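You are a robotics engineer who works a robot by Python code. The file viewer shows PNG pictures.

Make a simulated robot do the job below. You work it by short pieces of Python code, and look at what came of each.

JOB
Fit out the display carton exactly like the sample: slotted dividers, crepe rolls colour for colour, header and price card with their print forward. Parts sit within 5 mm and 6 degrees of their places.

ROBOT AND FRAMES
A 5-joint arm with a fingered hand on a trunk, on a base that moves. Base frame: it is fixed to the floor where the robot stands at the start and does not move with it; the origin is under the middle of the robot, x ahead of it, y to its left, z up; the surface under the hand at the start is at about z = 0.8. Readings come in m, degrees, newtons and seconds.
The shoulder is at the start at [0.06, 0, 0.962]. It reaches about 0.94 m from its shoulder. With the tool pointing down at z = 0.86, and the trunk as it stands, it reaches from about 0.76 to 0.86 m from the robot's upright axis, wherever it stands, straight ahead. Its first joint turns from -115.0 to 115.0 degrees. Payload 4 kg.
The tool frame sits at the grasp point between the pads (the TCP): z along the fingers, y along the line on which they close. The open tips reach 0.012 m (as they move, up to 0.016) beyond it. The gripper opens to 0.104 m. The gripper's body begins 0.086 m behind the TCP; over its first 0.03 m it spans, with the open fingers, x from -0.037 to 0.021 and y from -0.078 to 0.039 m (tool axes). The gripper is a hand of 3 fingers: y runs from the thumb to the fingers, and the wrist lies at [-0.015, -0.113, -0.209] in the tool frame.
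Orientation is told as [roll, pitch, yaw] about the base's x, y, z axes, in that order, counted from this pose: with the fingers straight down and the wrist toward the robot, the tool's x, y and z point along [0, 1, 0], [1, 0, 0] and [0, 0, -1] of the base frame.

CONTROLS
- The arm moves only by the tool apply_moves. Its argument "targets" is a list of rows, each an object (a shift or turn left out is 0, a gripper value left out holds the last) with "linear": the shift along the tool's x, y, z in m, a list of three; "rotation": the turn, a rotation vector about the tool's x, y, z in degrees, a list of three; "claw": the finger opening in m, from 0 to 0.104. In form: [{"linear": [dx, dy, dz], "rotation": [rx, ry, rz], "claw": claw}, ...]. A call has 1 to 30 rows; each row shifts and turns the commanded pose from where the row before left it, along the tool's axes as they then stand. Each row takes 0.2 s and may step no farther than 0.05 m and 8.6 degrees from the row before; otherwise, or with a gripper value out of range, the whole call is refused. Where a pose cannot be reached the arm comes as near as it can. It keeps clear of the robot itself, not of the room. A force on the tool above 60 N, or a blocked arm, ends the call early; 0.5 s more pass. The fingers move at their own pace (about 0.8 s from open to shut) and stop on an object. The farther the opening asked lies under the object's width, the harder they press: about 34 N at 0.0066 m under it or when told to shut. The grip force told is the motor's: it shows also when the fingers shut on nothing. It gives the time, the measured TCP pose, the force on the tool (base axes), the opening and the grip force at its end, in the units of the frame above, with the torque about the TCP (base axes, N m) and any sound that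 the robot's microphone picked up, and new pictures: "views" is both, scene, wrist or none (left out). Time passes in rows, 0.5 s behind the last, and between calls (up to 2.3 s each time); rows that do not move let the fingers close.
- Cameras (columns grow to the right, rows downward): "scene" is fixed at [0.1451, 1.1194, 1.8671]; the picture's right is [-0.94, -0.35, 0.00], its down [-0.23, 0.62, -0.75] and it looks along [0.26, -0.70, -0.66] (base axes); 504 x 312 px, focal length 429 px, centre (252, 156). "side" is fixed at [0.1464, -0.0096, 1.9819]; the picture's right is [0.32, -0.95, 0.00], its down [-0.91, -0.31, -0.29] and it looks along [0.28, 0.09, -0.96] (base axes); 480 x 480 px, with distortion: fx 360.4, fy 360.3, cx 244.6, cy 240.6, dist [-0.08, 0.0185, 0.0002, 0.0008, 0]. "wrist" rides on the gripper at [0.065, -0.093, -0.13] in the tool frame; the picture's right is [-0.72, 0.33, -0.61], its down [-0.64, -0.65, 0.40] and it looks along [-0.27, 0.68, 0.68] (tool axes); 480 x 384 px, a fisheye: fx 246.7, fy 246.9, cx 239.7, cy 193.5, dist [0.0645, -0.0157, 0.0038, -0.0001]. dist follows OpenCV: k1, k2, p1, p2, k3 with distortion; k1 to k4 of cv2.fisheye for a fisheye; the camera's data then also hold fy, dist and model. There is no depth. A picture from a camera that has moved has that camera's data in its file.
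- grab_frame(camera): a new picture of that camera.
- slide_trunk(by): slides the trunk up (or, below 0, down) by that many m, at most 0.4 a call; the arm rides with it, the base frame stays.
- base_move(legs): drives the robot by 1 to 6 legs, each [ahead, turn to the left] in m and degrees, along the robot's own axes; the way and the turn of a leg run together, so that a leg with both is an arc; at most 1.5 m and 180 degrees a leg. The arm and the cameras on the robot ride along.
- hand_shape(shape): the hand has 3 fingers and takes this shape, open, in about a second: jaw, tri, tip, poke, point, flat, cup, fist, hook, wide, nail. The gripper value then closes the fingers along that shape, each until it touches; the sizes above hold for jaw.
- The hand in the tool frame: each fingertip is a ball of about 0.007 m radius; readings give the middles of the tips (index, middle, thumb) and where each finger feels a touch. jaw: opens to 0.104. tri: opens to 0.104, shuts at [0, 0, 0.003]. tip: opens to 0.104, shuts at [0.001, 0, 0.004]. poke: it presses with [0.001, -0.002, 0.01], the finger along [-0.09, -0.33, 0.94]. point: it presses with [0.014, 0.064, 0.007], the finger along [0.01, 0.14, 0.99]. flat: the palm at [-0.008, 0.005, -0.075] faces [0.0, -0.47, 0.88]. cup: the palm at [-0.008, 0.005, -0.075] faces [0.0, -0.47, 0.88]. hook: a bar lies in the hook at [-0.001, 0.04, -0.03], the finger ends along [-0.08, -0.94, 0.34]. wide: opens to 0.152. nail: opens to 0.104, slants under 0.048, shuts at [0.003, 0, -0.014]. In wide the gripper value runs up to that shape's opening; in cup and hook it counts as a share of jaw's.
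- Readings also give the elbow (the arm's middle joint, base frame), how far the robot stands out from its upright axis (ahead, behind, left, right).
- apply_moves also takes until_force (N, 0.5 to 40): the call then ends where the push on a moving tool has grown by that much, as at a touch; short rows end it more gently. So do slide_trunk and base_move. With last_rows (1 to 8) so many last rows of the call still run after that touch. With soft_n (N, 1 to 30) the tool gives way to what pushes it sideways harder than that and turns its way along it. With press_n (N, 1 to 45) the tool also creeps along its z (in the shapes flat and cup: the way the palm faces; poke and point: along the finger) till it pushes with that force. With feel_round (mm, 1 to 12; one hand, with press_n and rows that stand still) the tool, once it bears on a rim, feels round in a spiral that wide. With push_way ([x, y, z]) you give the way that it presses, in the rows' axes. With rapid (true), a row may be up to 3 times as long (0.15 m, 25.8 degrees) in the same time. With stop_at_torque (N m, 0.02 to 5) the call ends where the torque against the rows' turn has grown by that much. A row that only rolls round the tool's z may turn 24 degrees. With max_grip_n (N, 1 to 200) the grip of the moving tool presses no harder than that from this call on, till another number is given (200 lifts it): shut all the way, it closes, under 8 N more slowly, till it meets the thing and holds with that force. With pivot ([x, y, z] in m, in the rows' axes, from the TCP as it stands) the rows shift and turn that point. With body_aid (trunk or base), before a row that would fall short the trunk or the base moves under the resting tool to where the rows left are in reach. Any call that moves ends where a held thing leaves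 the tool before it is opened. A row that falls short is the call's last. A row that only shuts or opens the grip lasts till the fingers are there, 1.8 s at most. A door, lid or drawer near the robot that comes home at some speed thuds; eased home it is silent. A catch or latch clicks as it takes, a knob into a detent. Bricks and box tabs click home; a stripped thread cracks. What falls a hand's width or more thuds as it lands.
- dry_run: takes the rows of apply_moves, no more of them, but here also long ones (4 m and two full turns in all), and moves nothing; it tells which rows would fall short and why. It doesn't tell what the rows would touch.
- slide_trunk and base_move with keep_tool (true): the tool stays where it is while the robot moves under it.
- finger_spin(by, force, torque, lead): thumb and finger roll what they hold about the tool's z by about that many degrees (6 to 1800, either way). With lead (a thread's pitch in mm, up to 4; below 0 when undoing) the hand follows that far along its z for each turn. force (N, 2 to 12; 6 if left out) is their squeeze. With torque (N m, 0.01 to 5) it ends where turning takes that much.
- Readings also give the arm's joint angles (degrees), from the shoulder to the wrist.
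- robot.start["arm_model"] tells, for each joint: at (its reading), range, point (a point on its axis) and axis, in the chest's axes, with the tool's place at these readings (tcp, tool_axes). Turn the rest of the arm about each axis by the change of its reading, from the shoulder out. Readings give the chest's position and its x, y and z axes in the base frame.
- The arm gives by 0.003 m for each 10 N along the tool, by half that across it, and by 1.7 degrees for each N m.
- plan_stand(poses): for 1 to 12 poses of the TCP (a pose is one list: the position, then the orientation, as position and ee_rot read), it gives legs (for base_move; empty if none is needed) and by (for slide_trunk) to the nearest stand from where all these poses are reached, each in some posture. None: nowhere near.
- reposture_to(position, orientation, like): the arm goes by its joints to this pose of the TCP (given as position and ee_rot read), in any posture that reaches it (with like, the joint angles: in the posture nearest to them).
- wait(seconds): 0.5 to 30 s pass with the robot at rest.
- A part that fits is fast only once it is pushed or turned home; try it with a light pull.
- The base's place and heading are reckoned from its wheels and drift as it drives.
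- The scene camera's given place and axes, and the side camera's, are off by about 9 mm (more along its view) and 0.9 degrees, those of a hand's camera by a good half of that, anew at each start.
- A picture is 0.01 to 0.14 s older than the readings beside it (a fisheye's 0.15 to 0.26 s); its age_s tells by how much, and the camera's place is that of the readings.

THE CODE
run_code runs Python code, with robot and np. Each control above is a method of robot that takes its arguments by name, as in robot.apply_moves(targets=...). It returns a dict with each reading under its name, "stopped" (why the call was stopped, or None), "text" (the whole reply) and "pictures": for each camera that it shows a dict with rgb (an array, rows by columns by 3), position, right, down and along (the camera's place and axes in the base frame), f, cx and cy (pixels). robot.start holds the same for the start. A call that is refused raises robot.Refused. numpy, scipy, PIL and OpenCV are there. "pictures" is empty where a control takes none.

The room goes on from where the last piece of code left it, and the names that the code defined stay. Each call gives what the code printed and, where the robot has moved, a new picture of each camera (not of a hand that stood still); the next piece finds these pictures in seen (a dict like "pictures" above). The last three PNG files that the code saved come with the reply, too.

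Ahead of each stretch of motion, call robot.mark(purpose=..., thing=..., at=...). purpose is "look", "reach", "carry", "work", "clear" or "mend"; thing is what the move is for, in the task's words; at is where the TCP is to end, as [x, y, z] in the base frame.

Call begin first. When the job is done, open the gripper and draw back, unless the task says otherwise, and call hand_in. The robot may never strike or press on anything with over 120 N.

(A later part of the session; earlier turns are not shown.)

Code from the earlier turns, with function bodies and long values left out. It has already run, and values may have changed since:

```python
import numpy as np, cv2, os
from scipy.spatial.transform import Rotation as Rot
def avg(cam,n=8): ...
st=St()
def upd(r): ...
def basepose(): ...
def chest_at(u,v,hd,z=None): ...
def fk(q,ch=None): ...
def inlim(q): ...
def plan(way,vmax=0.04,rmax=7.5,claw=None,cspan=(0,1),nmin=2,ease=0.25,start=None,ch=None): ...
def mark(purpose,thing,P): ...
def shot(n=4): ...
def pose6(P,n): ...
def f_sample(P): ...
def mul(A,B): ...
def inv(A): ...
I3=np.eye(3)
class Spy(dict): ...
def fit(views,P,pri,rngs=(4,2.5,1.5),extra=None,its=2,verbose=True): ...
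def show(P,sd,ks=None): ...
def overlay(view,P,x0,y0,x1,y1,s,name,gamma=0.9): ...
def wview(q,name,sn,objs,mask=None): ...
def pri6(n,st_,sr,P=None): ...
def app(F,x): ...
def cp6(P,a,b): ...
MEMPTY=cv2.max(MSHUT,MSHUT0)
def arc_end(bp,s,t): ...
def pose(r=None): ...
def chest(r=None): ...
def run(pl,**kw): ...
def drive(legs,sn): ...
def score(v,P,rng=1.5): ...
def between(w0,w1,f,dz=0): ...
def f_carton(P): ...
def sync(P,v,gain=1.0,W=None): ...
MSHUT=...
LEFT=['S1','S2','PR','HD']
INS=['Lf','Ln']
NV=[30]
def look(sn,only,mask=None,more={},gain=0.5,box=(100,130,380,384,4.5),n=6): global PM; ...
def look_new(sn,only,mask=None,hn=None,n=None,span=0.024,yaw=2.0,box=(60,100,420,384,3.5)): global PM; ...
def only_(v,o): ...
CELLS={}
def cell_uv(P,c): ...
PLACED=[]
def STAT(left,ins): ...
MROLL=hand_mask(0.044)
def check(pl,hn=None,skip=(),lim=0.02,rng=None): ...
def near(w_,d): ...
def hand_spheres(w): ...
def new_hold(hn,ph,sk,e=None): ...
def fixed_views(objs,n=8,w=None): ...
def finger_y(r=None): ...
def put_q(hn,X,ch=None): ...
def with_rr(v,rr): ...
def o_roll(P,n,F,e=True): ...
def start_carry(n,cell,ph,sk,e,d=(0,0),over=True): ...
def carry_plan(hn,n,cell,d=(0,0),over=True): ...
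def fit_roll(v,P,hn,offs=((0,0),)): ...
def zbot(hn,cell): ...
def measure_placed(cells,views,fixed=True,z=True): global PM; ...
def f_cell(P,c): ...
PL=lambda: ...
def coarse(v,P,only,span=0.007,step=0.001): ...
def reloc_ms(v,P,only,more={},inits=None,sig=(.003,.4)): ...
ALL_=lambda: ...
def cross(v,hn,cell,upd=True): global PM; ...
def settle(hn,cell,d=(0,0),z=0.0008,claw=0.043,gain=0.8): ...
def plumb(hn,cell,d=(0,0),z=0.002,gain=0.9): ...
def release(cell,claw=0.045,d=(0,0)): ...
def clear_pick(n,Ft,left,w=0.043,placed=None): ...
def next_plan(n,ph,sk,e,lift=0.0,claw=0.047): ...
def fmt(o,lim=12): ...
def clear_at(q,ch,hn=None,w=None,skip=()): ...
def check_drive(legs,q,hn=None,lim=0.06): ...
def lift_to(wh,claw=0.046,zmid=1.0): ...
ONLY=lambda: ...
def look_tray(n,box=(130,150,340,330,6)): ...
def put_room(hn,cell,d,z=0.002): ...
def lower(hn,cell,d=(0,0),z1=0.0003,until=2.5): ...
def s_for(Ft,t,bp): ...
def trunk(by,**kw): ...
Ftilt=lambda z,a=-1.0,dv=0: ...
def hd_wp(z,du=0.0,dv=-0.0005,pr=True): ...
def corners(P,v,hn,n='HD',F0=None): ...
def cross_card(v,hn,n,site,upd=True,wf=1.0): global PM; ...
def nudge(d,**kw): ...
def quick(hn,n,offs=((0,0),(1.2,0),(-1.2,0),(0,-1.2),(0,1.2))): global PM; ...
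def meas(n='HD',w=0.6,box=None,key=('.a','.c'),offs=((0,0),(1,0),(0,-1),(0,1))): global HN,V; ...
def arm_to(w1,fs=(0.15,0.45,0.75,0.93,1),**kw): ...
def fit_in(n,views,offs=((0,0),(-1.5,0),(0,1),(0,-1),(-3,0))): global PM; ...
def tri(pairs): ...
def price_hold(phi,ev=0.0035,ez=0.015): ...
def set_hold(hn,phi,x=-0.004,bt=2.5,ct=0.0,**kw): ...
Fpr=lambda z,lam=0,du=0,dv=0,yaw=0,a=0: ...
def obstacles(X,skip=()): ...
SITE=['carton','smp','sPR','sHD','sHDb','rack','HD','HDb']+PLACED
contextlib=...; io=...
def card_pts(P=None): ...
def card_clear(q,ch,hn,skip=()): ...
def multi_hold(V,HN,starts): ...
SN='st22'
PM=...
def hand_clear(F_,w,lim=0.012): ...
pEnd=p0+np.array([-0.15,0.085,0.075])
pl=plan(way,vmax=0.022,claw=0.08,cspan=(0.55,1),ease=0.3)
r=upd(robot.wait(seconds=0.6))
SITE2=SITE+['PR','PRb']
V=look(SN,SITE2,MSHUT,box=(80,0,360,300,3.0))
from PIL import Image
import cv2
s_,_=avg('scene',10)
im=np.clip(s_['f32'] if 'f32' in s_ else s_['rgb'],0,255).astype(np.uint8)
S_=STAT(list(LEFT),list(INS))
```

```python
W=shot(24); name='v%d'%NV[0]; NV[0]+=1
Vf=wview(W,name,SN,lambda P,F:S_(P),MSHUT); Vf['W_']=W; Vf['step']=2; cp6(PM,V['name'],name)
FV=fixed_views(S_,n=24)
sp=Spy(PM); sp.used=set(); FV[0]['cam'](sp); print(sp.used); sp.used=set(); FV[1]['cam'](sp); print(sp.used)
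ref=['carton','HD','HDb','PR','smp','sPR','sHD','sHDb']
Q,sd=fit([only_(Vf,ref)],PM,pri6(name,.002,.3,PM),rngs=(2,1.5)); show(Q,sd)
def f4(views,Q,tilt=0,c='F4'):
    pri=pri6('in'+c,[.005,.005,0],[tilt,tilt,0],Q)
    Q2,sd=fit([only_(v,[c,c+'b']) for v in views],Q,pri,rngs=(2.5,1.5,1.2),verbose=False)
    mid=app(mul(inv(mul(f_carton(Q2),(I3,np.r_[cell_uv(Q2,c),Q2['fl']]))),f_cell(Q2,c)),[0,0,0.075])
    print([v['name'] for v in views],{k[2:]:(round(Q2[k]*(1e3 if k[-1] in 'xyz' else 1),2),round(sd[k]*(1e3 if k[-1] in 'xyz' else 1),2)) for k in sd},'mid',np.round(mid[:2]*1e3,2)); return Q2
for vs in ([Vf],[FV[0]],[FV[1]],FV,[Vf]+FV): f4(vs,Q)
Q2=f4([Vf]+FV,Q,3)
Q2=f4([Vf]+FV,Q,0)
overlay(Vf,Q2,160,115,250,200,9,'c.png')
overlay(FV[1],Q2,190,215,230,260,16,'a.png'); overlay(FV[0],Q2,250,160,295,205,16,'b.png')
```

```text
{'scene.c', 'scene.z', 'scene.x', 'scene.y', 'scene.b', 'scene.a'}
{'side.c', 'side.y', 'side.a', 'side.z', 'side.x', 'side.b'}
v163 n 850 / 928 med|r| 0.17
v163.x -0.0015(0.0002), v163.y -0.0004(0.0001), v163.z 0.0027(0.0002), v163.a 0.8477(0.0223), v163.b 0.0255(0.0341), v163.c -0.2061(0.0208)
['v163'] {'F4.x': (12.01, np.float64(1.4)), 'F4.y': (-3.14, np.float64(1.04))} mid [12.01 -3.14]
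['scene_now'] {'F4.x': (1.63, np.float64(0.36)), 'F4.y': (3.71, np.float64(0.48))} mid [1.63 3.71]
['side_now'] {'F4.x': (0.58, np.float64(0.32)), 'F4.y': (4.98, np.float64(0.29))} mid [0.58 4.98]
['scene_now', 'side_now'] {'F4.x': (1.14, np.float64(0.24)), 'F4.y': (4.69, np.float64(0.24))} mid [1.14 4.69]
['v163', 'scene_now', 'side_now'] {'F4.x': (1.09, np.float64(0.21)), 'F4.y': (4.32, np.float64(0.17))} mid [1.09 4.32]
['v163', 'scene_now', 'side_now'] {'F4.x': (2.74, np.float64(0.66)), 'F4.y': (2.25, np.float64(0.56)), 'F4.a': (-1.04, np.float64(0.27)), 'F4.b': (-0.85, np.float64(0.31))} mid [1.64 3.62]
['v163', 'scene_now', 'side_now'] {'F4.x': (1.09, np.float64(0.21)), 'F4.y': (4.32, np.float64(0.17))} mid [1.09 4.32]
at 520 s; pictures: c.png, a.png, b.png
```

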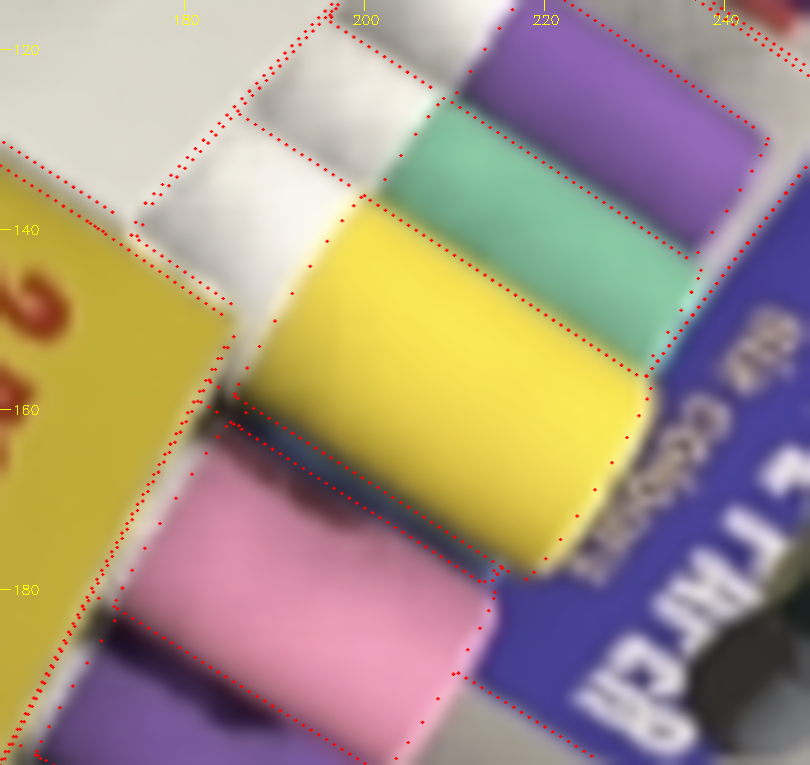

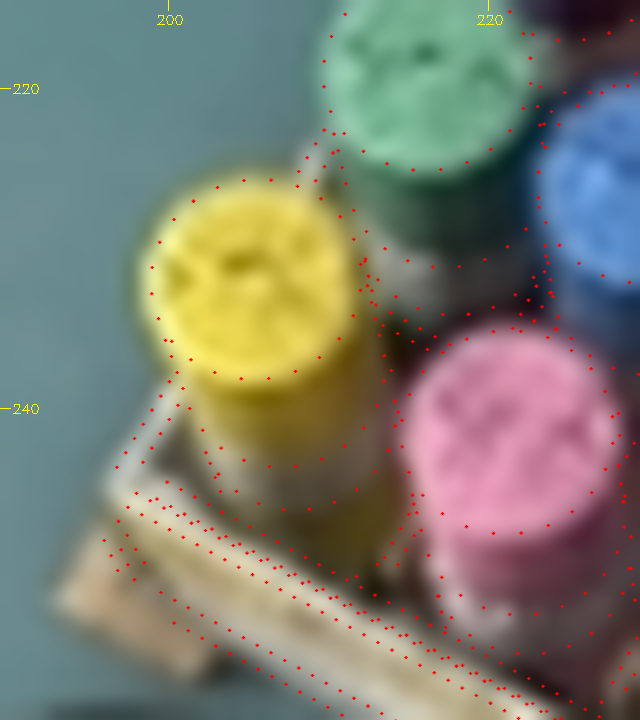

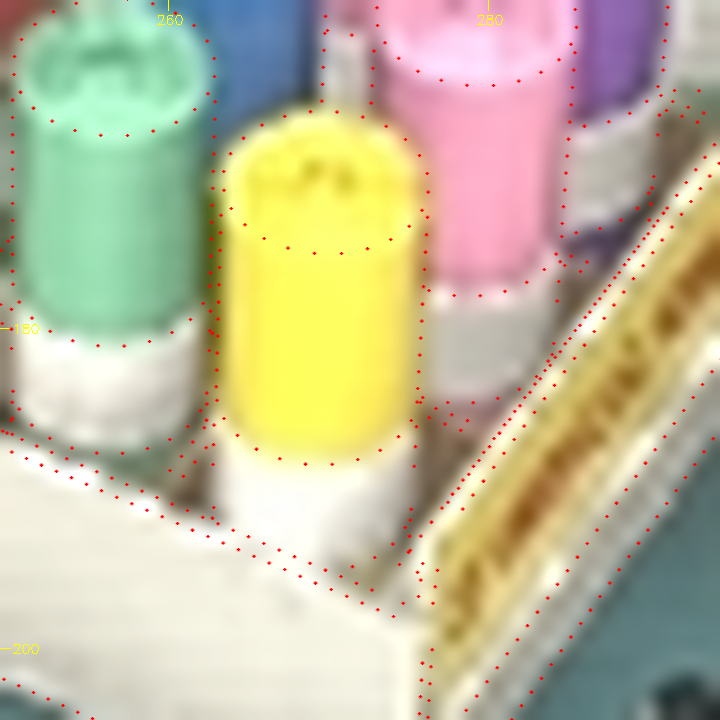

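```python
def f_scell(P,c): return mul(mul(f_sample(P),(I3,np.r_[cell_uv(P,c),P['fl']+P.get('srz',0)])),pose6(P,'S'+c))
def objs_s(P): return [o for o in S_(P) if not o[0].startswith('sr')]+[o for c in CELLS for o in o_roll(P,'S'+c,f_scell(P,c))]
FVs=[dict(v,objs=objs_s) for v in FV]
nm=[x for c in CELLS for x in('S'+c,'S'+c+'b')]
for vs in ([FVs[0]],[FVs[1]],FVs):
    pri={'srz':(0.0,0.0005)}
    for c in CELLS: pri.update(pri6('S'+c,[.003,.003,0],0,PM))
    Q3,sd=fit([only_(v,nm) for v in vs],PM,pri,rngs=(2.5,1.5,1.2),verbose=False)
    print([v['name'] for v in vs],round(Q3['srz']*1e3,2))
    for row in 'BMF': print('  ',row,[tuple(np.round([Q3['S%s%d.x'%(row,j)]*1e3,Q3['S%s%d.y'%(row,j)]*1e3],1).tolist()) for j in(4,3,2,1)])
nm=[x for c in CELLS for x in(c,c+'b')]
for vs in ([FV[0]],[FV[1]],FV):
    pri={}
    for c in CELLS: pri.update(pri6('in'+c,[.004,.004,0],0,PM))
    Q4,sd=fit([only_(v,nm) for v in vs],PM,pri,rngs=(2.5,1.5,1.2),verbose=False)
    print([v['name'] for v in vs])
    for row in 'BMF': print('  ',row,[tuple(np.round([Q4['in%s%d.x'%(row,j)]*1e3,Q4['in%s%d.y'%(row,j)]*1e3],1).tolist()) for j in(4,3,2,1)])
print([np.round(cell_uv(PM,c)*1e3,2) for c in('F4','B2')])
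```

```text
['scene_now'] -0.1
   B [(1.2, -1.0), (-0.8, 0.5), (-0.8, 0.2), (-0.0, -0.2)]
   M [(0.4, -1.6), (0.0, 0.2), (0.1, -0.1), (0.6, -0.2)]
   F [(2.3, -1.3), (0.7, 0.7), (-0.3, -0.6), (1.5, 0.3)]
['side_now'] 0.1
   B [(-1.6, 0.5), (-1.1, -0.0), (-1.7, 0.2), (-1.1, 0.6)]
   M [(-1.0, -0.4), (-0.9, -0.6), (-0.9, 0.5), (-0.4, 0.6)]
   F [(-0.8, 0.3), (-0.8, -0.1), (-0.6, 0.7), (-0.1, 0.3)]
['scene_now', 'side_now'] 0.43
   B [(-0.3, -0.2), (-1.2, 0.5), (-1.8, 0.3), (-0.9, 0.5)]
   M [(-0.5, -0.7), (-0.7, -0.2), (-0.9, 0.4), (-0.4, 0.6)]
   F [(-0.7, -0.3), (-0.2, 0.3), (-0.9, 0.5), (0.5, 0.4)]
['scene_now']
   B [(0.4, -1.1), (-0.9, 0.9), (-2.9, -1.8), (1.6, 0.4)]
   M [(-0.6, -3.6), (-0.3, 4.0), (0.2, -2.5), (-2.3, -2.1)]
   F [(1.7, 3.7), (-2.1, 1.6), (2.8, -0.6), (1.7, -0.8)]
['side_now']
   B [(-0.8, -0.9), (-0.8, -0.4), (-3.6, -2.5), (1.1, 0.5)]
   M [(-0.9, -2.3), (-0.4, 3.1), (-0.7, -3.1), (-1.6, -1.3)]
   F [(0.5, 5.0), (-2.4, 0.6), (2.7, -0.7), (-0.4, 0.8)]
['scene_now', 'side_now']
   B [(-0.2, -1.0), (-0.8, 0.0), (-3.4, -2.2), (1.3, 0.4)]
   M [(-0.6, -2.9), (-0.2, 3.3), (-0.3, -3.0), (-1.9, -1.3)]
   F [(1.1, 4.7), (-2.1, 1.0), (2.8, -0.6), (0.6, 0.5)]
[array([-53.43,  80.16]), array([ 53.43, -26.73])]
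at 520 s; pictures: none, as the robot has not moved
```

```python
PM['inF4.x'],PM['inF4.y']=0.0013,0.0046
Xa=f_cell(PM,'F4')[1]; print(Xa)
def roll_clear(R,p,w,lim=0.01):
    nm,Y,r_=hand_spheres(w); Y=Y@R.T+p
    return {k:(round(float((d-r_).min())*1e3,1),str(nm[(d-r_).argmin()])[0]) for k,d in obstacles(Y).items() if (d-r_).min()<lim}
for ph in (30,40,50,60,70,80,90):
    for e in (0.014,):
        new_hold('hF4',ph,0,e)
        p,q=put_q('hF4',Xa); R=fk(q)[1]
        print(ph,e,'q',np.round(q,1),inlim(q),'y az',round(float(np.degrees(np.arctan2(R[1,1],R[0,1])))),roll_clear(R,p,0.046),'shut,moved',roll_clear(R,p-[0.0013,0.0046,0],0.039))
print(st.q)
```

```text
[0.3814 0.2798 0.8014]
30 0.014 q [102.2  52.2  63.2  -2.2 -70.6] True y az 7 {'M4': (-9.9, 'm'), 'F4': (3.7, 'i')} shut,moved {'M4': (-9.5, 'm'), 'F4': (-1.8, 'i')}
40 0.014 q [102.4  54.5  54.   12.  -63. ] True y az 3 {'M4': (-11.6, 'm'), 'F4': (3.8, 'i')} shut,moved {'M4': (-10.2, 'm'), 'F4': (-1.5, 'i')}
50 0.014 q [102.7  59.7  40.6  27.2 -54.1] True y az -2 {'M4': (-12.6, 'm'), 'F4': (3.9, 'i')} shut,moved {'M4': (-10.4, 'm'), 'F4': (-1.1, 'i')}
axis_q poor 0.004253685457455277
60 0.014 q [103.2  73.   12.3  47.7 -43.6] True y az -10 {'M4': (-12.3, 'm'), 'F4': (3.2, 'i')} shut,moved {'M4': (-11.2, 'm'), 'F4': (-1.5, 'i')}
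axis_q poor 0.2172254944551574
70 0.014 q [103.7  72.5  12.3  49.9 -31. ] True y az -19 {'M4': (-7.1, 'i'), 'F4': (-5.4, 'm')} shut,moved {'M4': (-6.9, 'i'), 'F4': (-7.7, 'i')}
axis_q poor 0.5111539573953575
80 0.014 q [104.5  72.3  12.3  51.4 -15.9] True y az -32 {'M4': (-3.5, 'i'), 'F4': (-10.7, 'm')} shut,moved {'M4': (-1.4, 'i'), 'F4': (-12.7, 'i')}
axis_q poor 0.5722297044879847
90 0.014 q [105.3  72.3  12.3  52.2   0.9] True y az -46 {'F3': (4.9, 'm'), 'M4': (3.7, 'i'), 'F4': (-11.7, 'i')} shut,moved {'F3': (1.4, 'm'), 'M4': (7.3, 'i'), 'F4': (-14.0, 'i')}
[106.638   26.2811 122.5789 -54.5556 -81.2117]
at 520 s; pictures: none, as the robot has not moved
```

```python
c0,R0=chest(); print(c0, st.cz)
for dz in (0.1,0.15,0.2,0.25):
    ch=(c0+[0,0,dz],R0)
    for ph in (80,85,90):
        new_hold('hF4',ph,0,0.012)
        with contextlib.redirect_stdout(io.StringIO()) as so: p,q=put_q('hF4',Xa,ch)
        R=fk(q,ch)[1]
        print(dz,ph,so.getvalue().strip(),'q',np.round(q,1),inlim(q),'y az',round(float(np.degrees(np.arctan2(R[1,1],R[0,1])))),roll_clear(R,p,0.046),'shut,moved',roll_clear(R,p-[0.0013,0.0046,0],0.039))
```

```text
[-0.2471  0.8123  0.9982] 0.9969
0.1 80 axis_q poor 0.22254218623993374 q [104.5  80.   12.3  45.6 -15.9] True y az -32 {'M4': (-7.2, 'i'), 'F4': (-5.6, 'm')} shut,moved {'M4': (-4.4, 'i'), 'F4': (-8.3, 'i')}
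0.1 85 axis_q poor 0.2704597319152283 q [104.9  80.   12.3  46.1  -7.7] True y az -39 {'M4': (-4.1, 'i'), 'F4': (-6.4, 'i')} shut,moved {'F3': (6.4, 'm'), 'M4': (-0.3, 'i'), 'F4': (-9.2, 'i')}
0.1 90 axis_q poor 0.26395996468106747 q [105.3  80.   12.3  46.4   0.7] True y az -46 {'F3': (4.0, 'm'), 'M4': (0.6, 'i'), 'F4': (-6.8, 'i')} shut,moved {'F3': (0.2, 'm'), 'M4': (4.5, 'i'), 'F4': (-8.8, 'i')}
0.15 80 axis_q poor 0.20043665435557295 q [104.4  84.1  12.3  41.7 -15.9] True y az -32 {'M4': (-7.1, 'i'), 'F4': (-5.0, 'm')} shut,moved {'M4': (-4.8, 'i'), 'F4': (-7.8, 'i')}
0.15 85 axis_q poor 0.24563337488749545 q [104.8  84.   12.3  42.2  -7.7] True y az -39 {'M4': (-4.4, 'i'), 'F4': (-5.9, 'i')} shut,moved {'F3': (6.3, 'm'), 'M4': (-0.6, 'i'), 'F4': (-8.7, 'i')}
0.15 90 axis_q poor 0.240073478222344 q [105.2  84.1  12.3  42.5   0.7] True y az -46 {'F3': (4.0, 'm'), 'M4': (0.3, 'i'), 'F4': (-6.3, 'i')} shut,moved {'F3': (0.1, 'm'), 'M4': (4.2, 'i'), 'F4': (-8.3, 'i')}
0.2 80 axis_q poor 0.2462134865008142 q [104.4  88.2  12.3  37.2 -15.9] True y az -32 {'M4': (-6.8, 'i'), 'F4': (-6.2, 'm')} shut,moved {'M4': (-3.9, 'i'), 'F4': (-8.8, 'i')}
0.2 85 axis_q poor 0.2954387660533039 q [104.8  88.2  12.3  37.7  -7.7] True y az -39 {'M4': (-3.6, 'i'), 'F4': (-6.9, 'i')} shut,moved {'F3': (6.6, 'm'), 'M4': (0.2, 'i'), 'F4': (-9.8, 'i')}
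0.2 90 axis_q poor 0.2901232916190438 q [105.2  88.2  12.3  38.    0.7] True y az -46 {'F3': (4.2, 'm'), 'M4': (1.0, 'i'), 'F4': (-7.4, 'i')} shut,moved {'F3': (0.4, 'm'), 'M4': (4.9, 'i'), 'F4': (-9.5, 'i')}
0.25 80 axis_q poor 0.39066480106536255 q [104.4  92.5  12.3  31.9 -15.9] True y az -32 {'M4': (-4.6, 'i'), 'F4': (-9.1, 'm')} shut,moved {'M4': (-1.5, 'i'), 'F4': (-11.3, 'i')}
0.25 85 axis_q poor 0.45102008361546664 q [104.8  92.5  12.3  32.4  -7.7] True y az -39 {'M4': (-1.3, 'i'), 'F4': (-9.4, 'm')} shut,moved {'F3': (7.3, 'm'), 'M4': (2.3, 'i'), 'F4': (-12.6, 'i')}
0.25 90 axis_q poor 0.44561173914180685 q [105.2  92.5  12.3  32.7   0.8] True y az -46 {'F3': (5.0, 'm'), 'M4': (3.0, 'i'), 'F4': (-10.2, 'i')} shut,moved {'F3': (1.4, 'm'), 'M4': (6.6, 'i'), 'F4': (-12.4, 'i')}
at 520 s; pictures: none, as the robot has not moved
```

```python
bp=basepose(); print(bp)
def obs_small(R,p,w):
    o=roll_clear(R,p,w,0.012); o.pop('F4',None); return o
for s,t in ((-0.35,20),(-0.40,25),(-0.40,32),(-0.45,25),(-0.45,35),(-0.5,35),(-0.5,42)):
    e=arc_end(bp,s,t); ch=chest_at(*e)
    for ph in (35,45):
        new_hold('hF4',ph,0,0.014)
        with contextlib.redirect_stdout(io.StringIO()) as so: p,q=put_q('hF4',Xa,ch)
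        R=fk(q,ch)[1]
        print(s,t,np.round(e,3),ph,so.getvalue().strip()[:12],'q',np.round(q),'yaz',round(float(np.degrees(np.arctan2(R[1,1],R[0,1])))),obs_small(R,p,0.048),'|',obs_small(R,p-[0.0013,0.0046,0],0.044))
# floor boxes as seen by the side camera
cam=FV[1]['cam'](PM)
for px in ((0,403),(52,445),(35,479)):
    d=cam.ray(np.array([px],float))[0]
    print(px,[np.round(cam.c+d*(z-cam.c[2])/d[2],2).tolist() for z in (0,0.2,0.4)])
```

```text
[-0.2471  0.8123 59.9603]
-0.35 20 [-0.366  0.485 79.96 ] 35  q [ 98.  43.  78.  -4. -67.] yaz 30 {'M4': (0.8, 'm')} | {'M4': (0.2, 'm')}
-0.35 20 [-0.366  0.485 79.96 ] 45  q [ 98.  45.  70.   9. -59.] yaz 25 {'M4': (-2.4, 'm')} | {'M4': (-3.6, 'm')}
-0.4 25 [-0.367  0.434 84.96 ] 35  q [ 99.  42.  81.  -5. -67.] yaz 33 {'M4': (2.6, 'm')} | {'M4': (1.6, 'm')}
-0.4 25 [-0.367  0.434 84.96 ] 45  q [ 99.  43.  73.   8. -59.] yaz 29 {'M4': (-0.8, 'm')} | {'M4': (-1.7, 'm')}
-0.4 32 [-0.343  0.429 91.96 ] 35  q [106.  39.  85.  -7. -67.] yaz 34 {'M4': (2.6, 'm')} | {'M4': (1.6, 'm')}
-0.4 32 [-0.343  0.429 91.96 ] 45  q [106.  40.  79.   6. -59.] yaz 29 {'M4': (-0.8, 'm')} | {'M4': (-1.7, 'm')}
-0.45 25 [-0.382  0.387 84.96 ] 35  q [ 95.  42.  80.  -5. -67.] yaz 37 {'M4': (4.5, 'm')} | {'M4': (3.2, 'm')}
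-0.45 25 [-0.382  0.387 84.96 ] 45  q [ 96.  44.  72.   8. -59.] yaz 33 {'M4': (1.0, 'm')} | {'M4': (0.2, 'm')}
-0.45 35 [-0.343  0.38  94.96 ] 35  q [105.  38.  88.  -8. -67.] yaz 37 {'M4': (4.6, 'm')} | {'M4': (3.3, 'm')}
-0.45 35 [-0.343  0.38  94.96 ] 45  q [105.  39.  81.   5. -59.] yaz 33 {'M4': (1.0, 'm')} | {'M4': (0.2, 'm')}
-0.5 35 [-0.354  0.332 94.96 ] 35  q [101.  38.  87.  -8. -67.] yaz 41 {'M4': (6.6, 'm')} | {'M4': (5.0, 'm')}
-0.5 35 [-0.354  0.332 94.96 ] 45  q [102.  39.  81.   5. -59.] yaz 37 {'M4': (2.9, 'm')} | {'M4': (1.8, 'm')}
-0.5 42 [ -0.324   0.329 101.96 ] 35  q [108.  34.  93. -10. -67.] yaz 41 {'M4': (6.6, 'm')} | {'M4': (5.0, 'm')}
-0.5 42 [ -0.324   0.329 101.96 ] 45  q [109.  35.  87.   2. -59.] yaz 37 {'M4': (3.0, 'm')} | {'M4': (1.8, 'm')}
(0, 403) [[-0.74, 0.99, 0.0], [-0.65, 0.89, 0.2], [-0.56, 0.8, 0.4]]
(52, 445) [[-0.76, 0.63, 0.0], [-0.67, 0.57, 0.2], [-0.58, 0.51, 0.4]]
(35, 479) [[-0.93, 0.61, 0.0], [-0.83, 0.55, 0.2], [-0.72, 0.49, 0.4]]
at 520 s; pictures: none, as the robot has not moved
```

```python
legs=[[-0.5,35]]
check_drive(legs,st.q,lim=0.12)
im=np.clip(FV[1]['img'],0,255).astype(np.uint8).copy(); im=cv2.resize(im,None,fx=2,fy=2,interpolation=cv2.INTER_CUBIC)
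print([a for a in dir(cam) if not a.startswith('_')])
for f in (0,0.33,0.66,1):
    e=arc_end(bp,legs[0][0]*f,legs[0][1]*f)
    X=np.array([[e[0]+0.33*np.cos(a),e[1]+0.33*np.sin(a),0.0] for a in np.linspace(0,2*np.pi,60)])
    uv=cam.proj(X)
    for x,y in uv[:,:2]: cv2.circle(im,(int(2*x),int(2*y)),2,(255,0,0),-1)
Image.fromarray(im).save('a.png')
```

```text
drive ends [-0.354  0.332 94.96 ] {'F4': (64, 'index'), 'inPR': (81, 'index'), 'F3': (68, 'index'), 'carton': (99, 'index'), 'M3': (119, 'index'), 'F2': (104, 'index'), 'M4': (113, 'middle')}
['R', 'adj', 'c', 'copy', 'cx', 'cy', 'dist', 'f', 'fy', 'model', 'onz', 'proj', 'ray']
at 520 s; pictures: a.png
```

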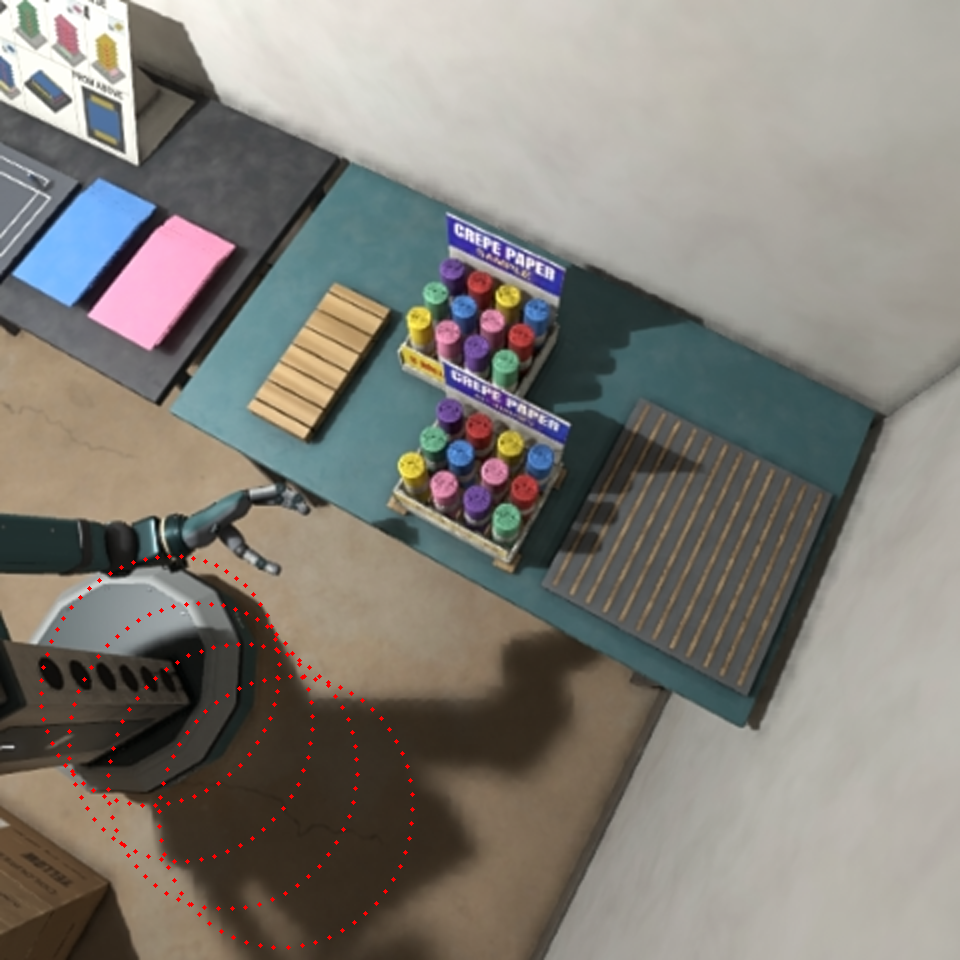

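```python
new_hold('hF4',35,0,0.014)
e=arc_end(bp,*legs[0]); pg,qg=put_q('hF4',Xa,chest_at(*e))
mark('mend','yellow crepe roll',pg)
r=drive(legs,'st23'); SN='st23'
r=upd(robot.wait(seconds=0.5))
SITE3=['carton','smp','sPR','sHD','sHDb','rack','HD','HDb','PR']+[c for c in PLACED if c!='F4']
V,_=look_new(SN,SITE3,mask=MEMPTY,box=(40,0,400,330,2.5))
```

```text
t 523.0 | stop - | P [0.2595 0.2425 0.9601] F [ 0.5 -0.1  0.5] grip 0.0824 0.0 q [106.6  26.3 122.6 -54.6 -81.2]
planned [-0.354   0.3317 94.9603] by wheels [-0.3501  0.3318 95.9851]
search [[4.0421, -0.0135, -0.003, -1.5], [4.0374, -0.0105, -0.006, -1.0], [4.0373, -0.0135, -0.006, -0.5]] median 2.87
v164 n 531 / 649 med|r| 0.39
st23.x 0.0421(0.0003), st23.y 0.0342(0.0012), st23.c -4.7917(0.0934), v164.z -0.0000(0.0005), v164.a 0.4623(0.0919), v164.b 0.3951(0.0356)
score 0.41
NOT SYNCED
at 523 s; pictures: scene, wrist, side, c.png
```

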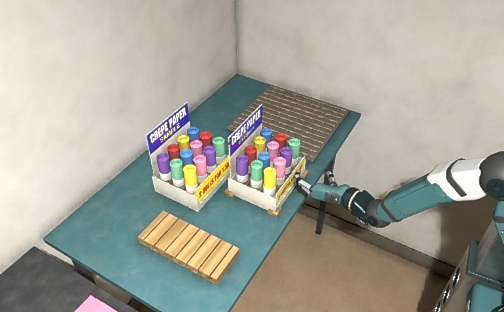

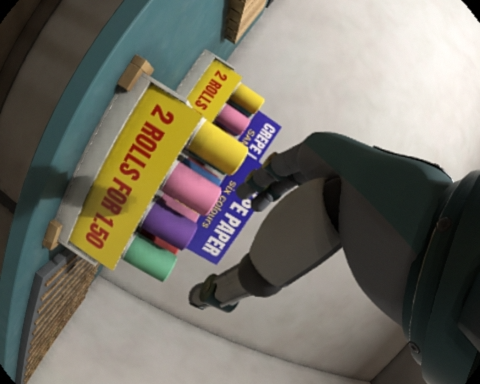

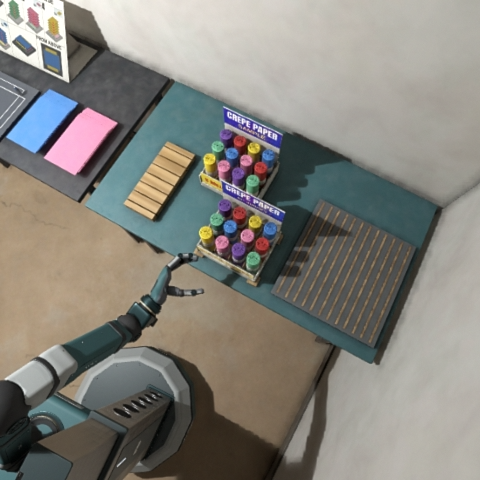

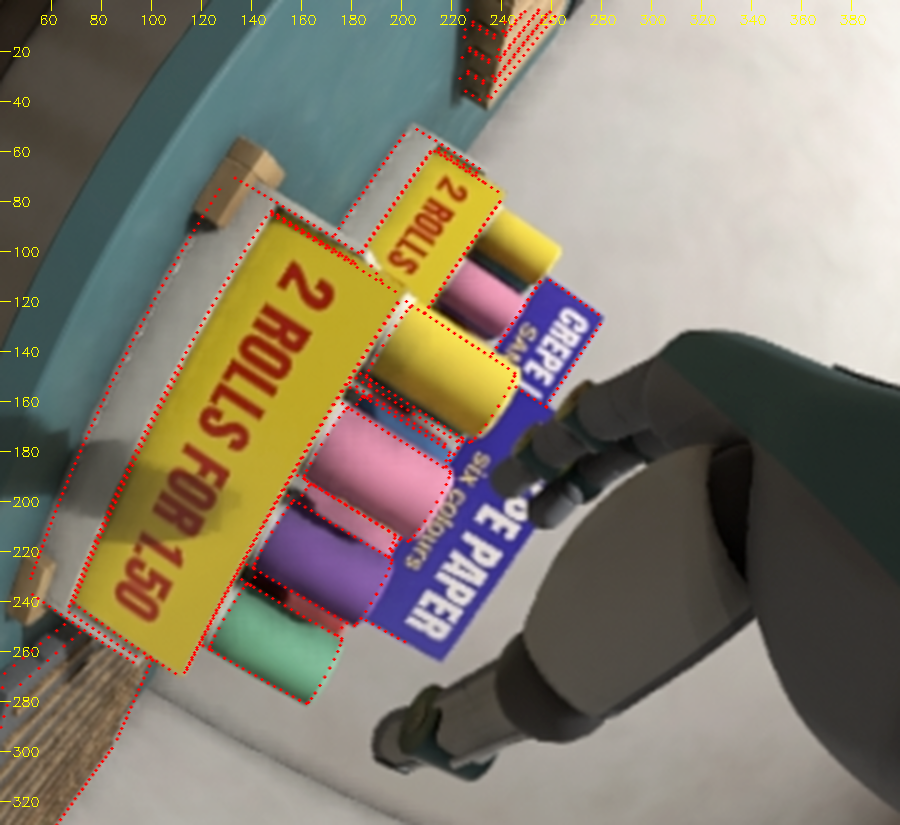

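```python
ref=['carton','HD','HDb','PR','smp','sPR','sHD','sHDb','rack']
PM.update({k:v for k,v in Q.items() if k.startswith(Vf['name']+'.')})
Q5,sd=fit([only_(V,ref)],PM,pri6(V['name'],.004,.8,PM),rngs=(3,2,1.5)); show(Q5,sd); print(score(only_(V,SITE3),Q5))
Q5,sd=fit([only_(V,ref),only_(Vf,ref)],Q5,{**pri6(V['name'],.002,.5,Q5),**pri6(Vf['name'],.002,.5,Q5),**pri6('inPR',[.0007,.001,.0005],[.3,1.5,.3],Q5)},rngs=(2,1.5)); show(Q5,sd)
V['step']=2
for c in ('F4','F3','F2','F1'):
    for vs in ([V,Vf],[V,Vf]+FV): Q6=f4(vs,Q5,0,c)
Q6=f4([V,Vf]+FV,Q5,0,'F4')
overlay(V,Q6,110,60,290,290,4,'c.png')
```

```text
v164 n 445 / 500 med|r| 0.38
v164.x 0.0006(0.0001), v164.y 0.0021(0.0001), v164.z -0.0013(0.0002), v164.a 0.9704(0.0376), v164.b 0.0035(0.0416), v164.c -0.1897(0.0176)
0.40774847052873586
v164 n 457 / 515 med|r| 0.24
v163 n 861 / 943 med|r| 0.18
v164.x 0.0006(0.0001), v164.y 0.0029(0.0001), v164.z -0.0020(0.0002), v164.a 1.2078(0.0333), v164.b -0.1837(0.0442), v164.c -0.2679(0.0191), v163.x -0.0016(0.0002), v163.y -0.0003(0.0001), v163.z 0.0025(0.0002), v163.a 0.8788(0.0246), v163.b 0.0014(0.0358), v163.c -0.2234(0.0225), inPR.x 0.0009(0.0005), inPR.y 0.0011(0.0002), inPR.z -0.0001(0.0001), inPR.a -0.0773(0.0497), inPR.b -3.3817(0.3947), inPR.c 0.2806(0.0967)
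['v164', 'v163'] {'F4.x': (0.7, np.float64(0.36)), 'F4.y': (4.68, np.float64(0.2))} mid [0.7  4.68]
['v164', 'v163', 'scene_now', 'side_now'] {'F4.x': (0.93, np.float64(0.2)), 'F4.y': (4.6, np.float64(0.13))} mid [0.93 4.6 ]
['v164', 'v163'] {'F3.x': (-3.47, np.float64(0.31)), 'F3.y': (3.86, np.float64(0.1))} mid [-3.47  3.86]
['v164', 'v163', 'scene_now', 'side_now'] {'F3.x': (-2.74, np.float64(0.19)), 'F3.y': (3.55, np.float64(0.08))} mid [-2.74  3.55]
['v164', 'v163'] {'F2.x': (-1.1, np.float64(0.68)), 'F2.y': (2.48, np.float64(0.3))} mid [-1.1   2.48]
['v164', 'v163', 'scene_now', 'side_now'] {'F2.x': (3.11, np.float64(0.21)), 'F2.y': (0.38, np.float64(0.13))} mid [3.11 0.38]
['v164', 'v163'] {'F1.x': (-3.84, np.float64(0.49)), 'F1.y': (2.49, np.float64(0.36))} mid [-3.84  2.49]
['v164', 'v163', 'scene_now', 'side_now'] {'F1.x': (-0.45, np.float64(0.21)), 'F1.y': (0.19, np.float64(0.16))} mid [-0.45  0.19]
['v164', 'v163', 'scene_now', 'side_now'] {'F4.x': (0.93, np.float64(0.2)), 'F4.y': (4.6, np.float64(0.13))} mid [0.93 4.6 ]
at 523 s; pictures: c.png
```

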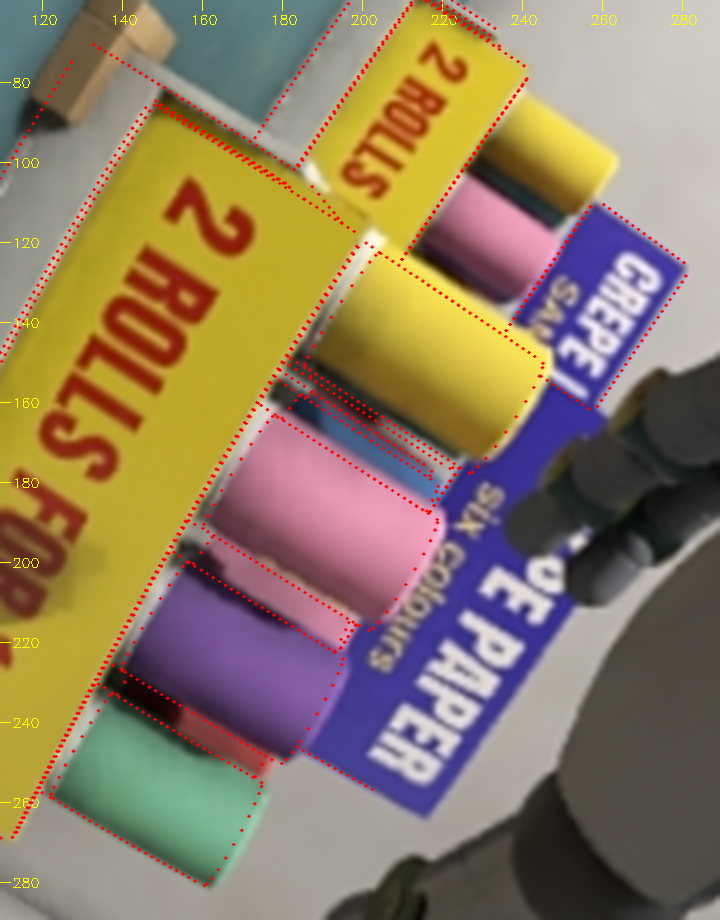

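```python
def multi_reg(V,P,only,starts,rngs=(3,2,1.5,1.5)):
    res=[]; n=V['name']; Rt=V['tool'](P)[0]
    for d,yaw in starts:
        Q=dict(P); dt=Rt.T@np.array(d,float); rr=Rt.T@np.array([0,0,yaw],float)
        for k,x in zip(('.x','.y','.z','.a','.b','.c'),np.r_[dt,rr]): Q[n+k]=Q.get(n+k,0)+float(x)
        Q,sd=fit([only_(V,only)],Q,pri6(n,.004,.8,Q),rngs=rngs,verbose=False)
        res.append((score(only_(V,only),Q),Q,d,yaw))
    res.sort(key=lambda r:-r[0])
    for s_,Q,d,yaw in res[:6]: print(round(s_,2),d,yaw,np.round(V['tool'](Q)[1]*1e3,1),np.round(np.degrees(Rot.from_matrix(V['tool'](Q)[0]@Rt.T).as_rotvec()),2))
    return res[0][1]
V['step']=4
Q7=multi_reg(V,Q5,SITE3,[((0,dv,0),yw) for dv in(0,-0.003,-0.006,0.003) for yw in(0,0.6,-0.6)])
overlay(V,Q7,40,30,300,300,3.6,'c.png')
```

```text
0.57 (0, -0.006, 0) 0.6 [253.1 235.8 959.1] [ 0.11 -0.09  0.94]
0.57 (0, -0.003, 0) 0.6 [253.1 236.2 959.1] [ 0.1  -0.09  0.87]
0.56 (0, -0.003, 0) 0 [253.1 235.9 959.1] [ 0.1  -0.09  0.93]
0.56 (0, 0, 0) -0.6 [252.4 237.3 959.5] [ 0.17 -0.01  0.65]
0.55 (0, -0.003, 0) -0.6 [253.  235.9 959.1] [ 0.1  -0.1   0.82]
0.54 (0, -0.006, 0) 0 [252.  235.3 959.6] [ 0.2  -0.01  0.93]
at 523 s; pictures: c.png
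```

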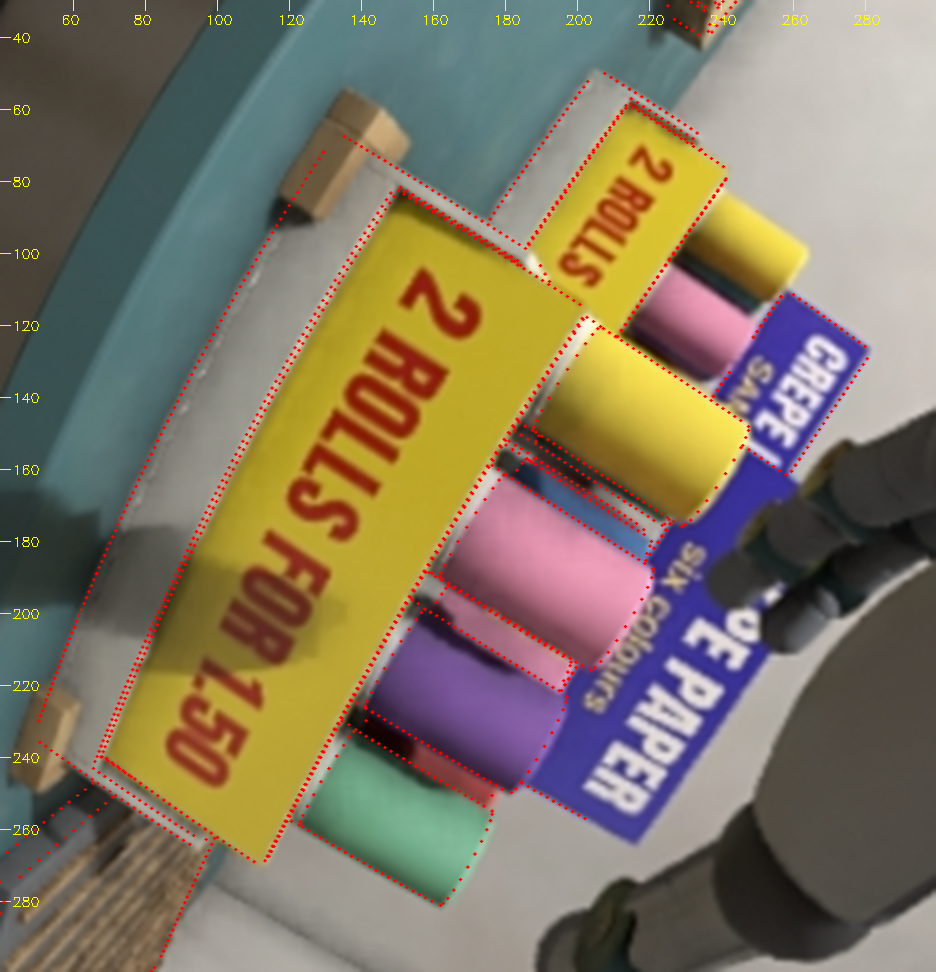

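```python
Q7['inPR.y']=-0.0005
Q7,sd=fit([only_(V,ref),only_(Vf,ref)],Q7,{**pri6(V['name'],.001,.3,Q7),**pri6(Vf['name'],.002,.5,Q7),**pri6('inPR',[.0007,.001,.0005],[.3,1.5,.3],Q7)},rngs=(1.5,1.5)); show(Q7,sd); print(score(only_(V,SITE3),Q7),np.round(V['tool'](Q7)[1]*1e3,1))
V['step']=2
for c in ('F4','F3','F2','F1'):
    for vs in ([V,Vf],[V,Vf]+FV): Q6=f4(vs,Q7,0,c)
Q6=f4([V,Vf]+FV,Q7,0,'F4')
overlay(V,Q6,110,60,290,290,4,'c.png')
```

```text
v164 n 452 / 505 med|r| 0.16
v163 n 852 / 950 med|r| 0.16
v164.x 0.0004(0.0001), v164.y 0.0002(0.0001), v164.z 0.0044(0.0001), v164.a 0.1952(0.0276), v164.b 0.0022(0.0418), v164.c -0.1927(0.0190), v163.x -0.0012(0.0002), v163.y -0.0004(0.0001), v163.z 0.0029(0.0002), v163.a 0.8340(0.0246), v163.b -0.0087(0.0358), v163.c -0.1739(0.0228), inPR.x 0.0010(0.0004), inPR.y 0.0002(0.0001), inPR.z -0.0005(0.0001), inPR.a 0.0684(0.0472), inPR.b -3.7341(0.3415), inPR.c 0.7230(0.0789)
0.5674809908534869 [253.  235.1 958.9]
['v164', 'v163'] {'F4.x': (0.26, np.float64(0.21)), 'F4.y': (4.93, np.float64(0.06))} mid [0.26 4.93]
['v164', 'v163', 'scene_now', 'side_now'] {'F4.x': (0.47, np.float64(0.16)), 'F4.y': (4.89, np.float64(0.06))} mid [0.47 4.89]
['v164', 'v163'] {'F3.x': (-0.34, np.float64(0.31)), 'F3.y': (-0.41, np.float64(0.1))} mid [-0.34 -0.41]
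['v164', 'v163', 'scene_now', 'side_now'] {'F3.x': (-2.03, np.float64(0.18)), 'F3.y': (-0.02, np.float64(0.07))} mid [-2.03 -0.02]
['v164', 'v163'] {'F2.x': (0.94, np.float64(0.6)), 'F2.y': (-1.06, np.float64(0.25))} mid [ 0.94 -1.06]
['v164', 'v163', 'scene_now', 'side_now'] {'F2.x': (2.17, np.float64(0.21)), 'F2.y': (-1.45, np.float64(0.11))} mid [ 2.17 -1.45]
['v164', 'v163'] {'F1.x': (-1.53, np.float64(0.47)), 'F1.y': (-0.32, np.float64(0.33))} mid [-1.53 -0.32]
['v164', 'v163', 'scene_now', 'side_now'] {'F1.x': (-0.59, np.float64(0.21)), 'F1.y': (-0.83, np.float64(0.15))} mid [-0.59 -0.83]
['v164', 'v163', 'scene_now', 'side_now'] {'F4.x': (0.47, np.float64(0.16)), 'F4.y': (4.89, np.float64(0.06))} mid [0.47 4.89]
at 523 s; pictures: c.png
```

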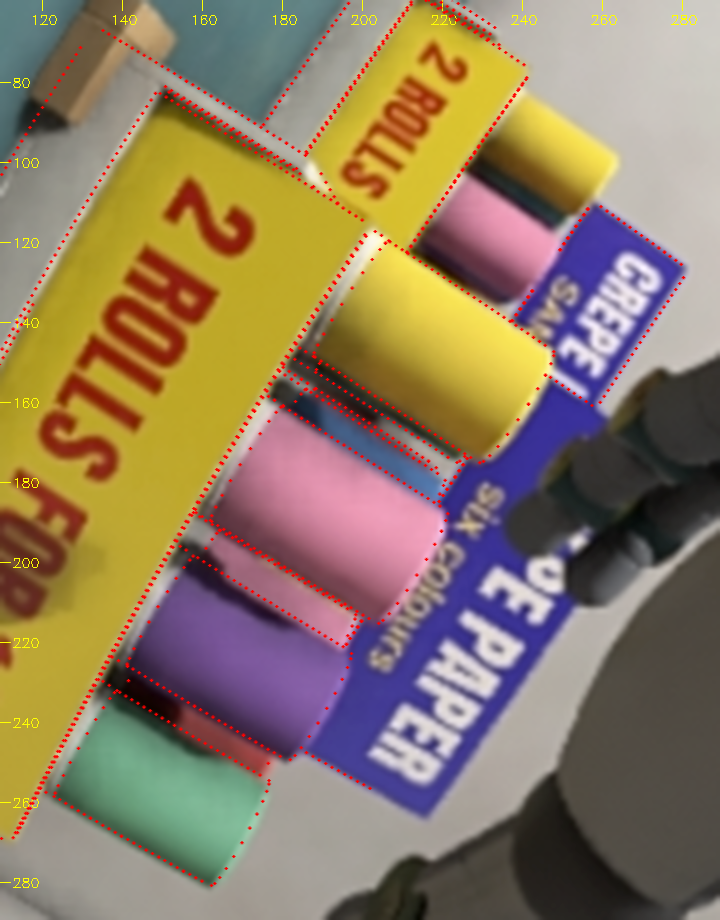

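```python
PM=Q6; V['step']=4
sync(PM,V,1.0,V['W_']); print(basepose())
Xa=f_cell(PM,'F4')[1]
new_hold('hF4',35,0,0.014)
wg=put_q('hF4',Xa); Rg=fk(wg[1])[1]; print(wg, 'yaz',np.degrees(np.arctan2(Rg[1,1],Rg[0,1])), roll_clear(Rg,wg[0],0.048))
hz=Rg[:,2].copy(); hz[2]=0; hz/=np.linalg.norm(hz)
wp_=near(wg,-0.022*hz+[0,0,0.016]); w0=(pose()[0],st.q)
via=between(w0,near(wg,-0.06*hz+[0,0,0.03]),0.8)
pl=plan([via,wp_],vmax=0.025,claw=0.050,cspan=(0.0,0.6),ease=0.3)
check(pl,lim=0.04)
for (p,R),cl in zip(pl[0],pl[1]): print(np.round(p*1e3),round(cl,3),roll_clear(R,p,cl,0.025))
```

```text
commanded - seen [0. 0. 0.]
[-0.3542  0.3359 94.8499]
(array([0.3783, 0.2828, 0.9374]), array([101.4938,  37.339 ,  87.2557,  -7.5848, -66.984 ])) yaz 40.66574783544928 {'M4': (7.2, 'm'), 'F4': (4.7, 'i')}
  rows 9 q min [100.  23.  91. -53. -81.] max [106.2  33.5 122.4  -7.4 -67. ] {'F4': (11.8, 'middle', 8), 'M4': (30.8, 'middle', 8), 'F3': (37.6, 'thumb', 8)}
[255. 239. 959.] 0.074 {}
[260. 252. 961.] 0.069 {}
[270. 271. 963.] 0.063 {}
[284. 291. 965.] 0.058 {}
[304. 305. 966.] 0.052 {}
[327. 310. 965.] 0.05 {}
[348. 306. 959.] 0.05 {'F4': (18.8, 'm')}
[360. 301. 955.] 0.05 {'F4': (13.1, 'm')}
[364. 300. 953.] 0.05 {'F4': (11.8, 'm')}
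at 523 s; pictures: none, as the robot has not moved
```

```python
pl=plan([via,wp_],vmax=0.02,rmax=6,claw=0.050,cspan=(0.0,0.6),ease=0.3)
r=run(pl)
r=upd(robot.wait(seconds=0.5)); print(r['fingertips'],finger_y(r))
V=look(SN,SITE3+['F4','F4b'],MROLL,box=(60,90,330,340,3.6),gain=0)
Ft_=V['tool'](PM); print('tool',np.round(Ft_[1]*1e3,1),'roll axis at grip height, in tool',np.round(app(inv(Ft_),f_cell(PM,'F4')[1]+[0,0,0.136])*1e3,1))
print('turn vs plan',np.round(np.degrees(Rot.from_matrix(Ft_[0]@Rg.T).as_rotvec()),2))
```

```text
t 526.1 | stop - | P [0.363  0.301  0.9546] F [ 0.   0.  -0.2] grip 0.0492 0.1 q [100.3  33.6  90.8  -7.4 -67.1]
   err mm [-1.   1.4  1.2] deg [-0.02 -0.28  0.11] rows 11
[[0.0065, 0.0328, 0.0039], [-0.0105, 0.0321, 0.0031], [-0.0004, -0.0332, 0.0029]] -7.499999999999868e-05
reloc [0.52, 0.52, 0.52, 0.51, 0.37]
hand vs plan [1.7 0.7 0.8] [-0.02 -0.21  0.02]
  commanded - seen [-0.5 -0.1 -0.4]
tool [365.7 300.3 954.2] roll axis at grip height, in tool [-0.5 -2.3 30.1]
turn vs plan [-0.01 -0.21  1.19]
at 527 s; pictures: scene, wrist, side, c.png
```

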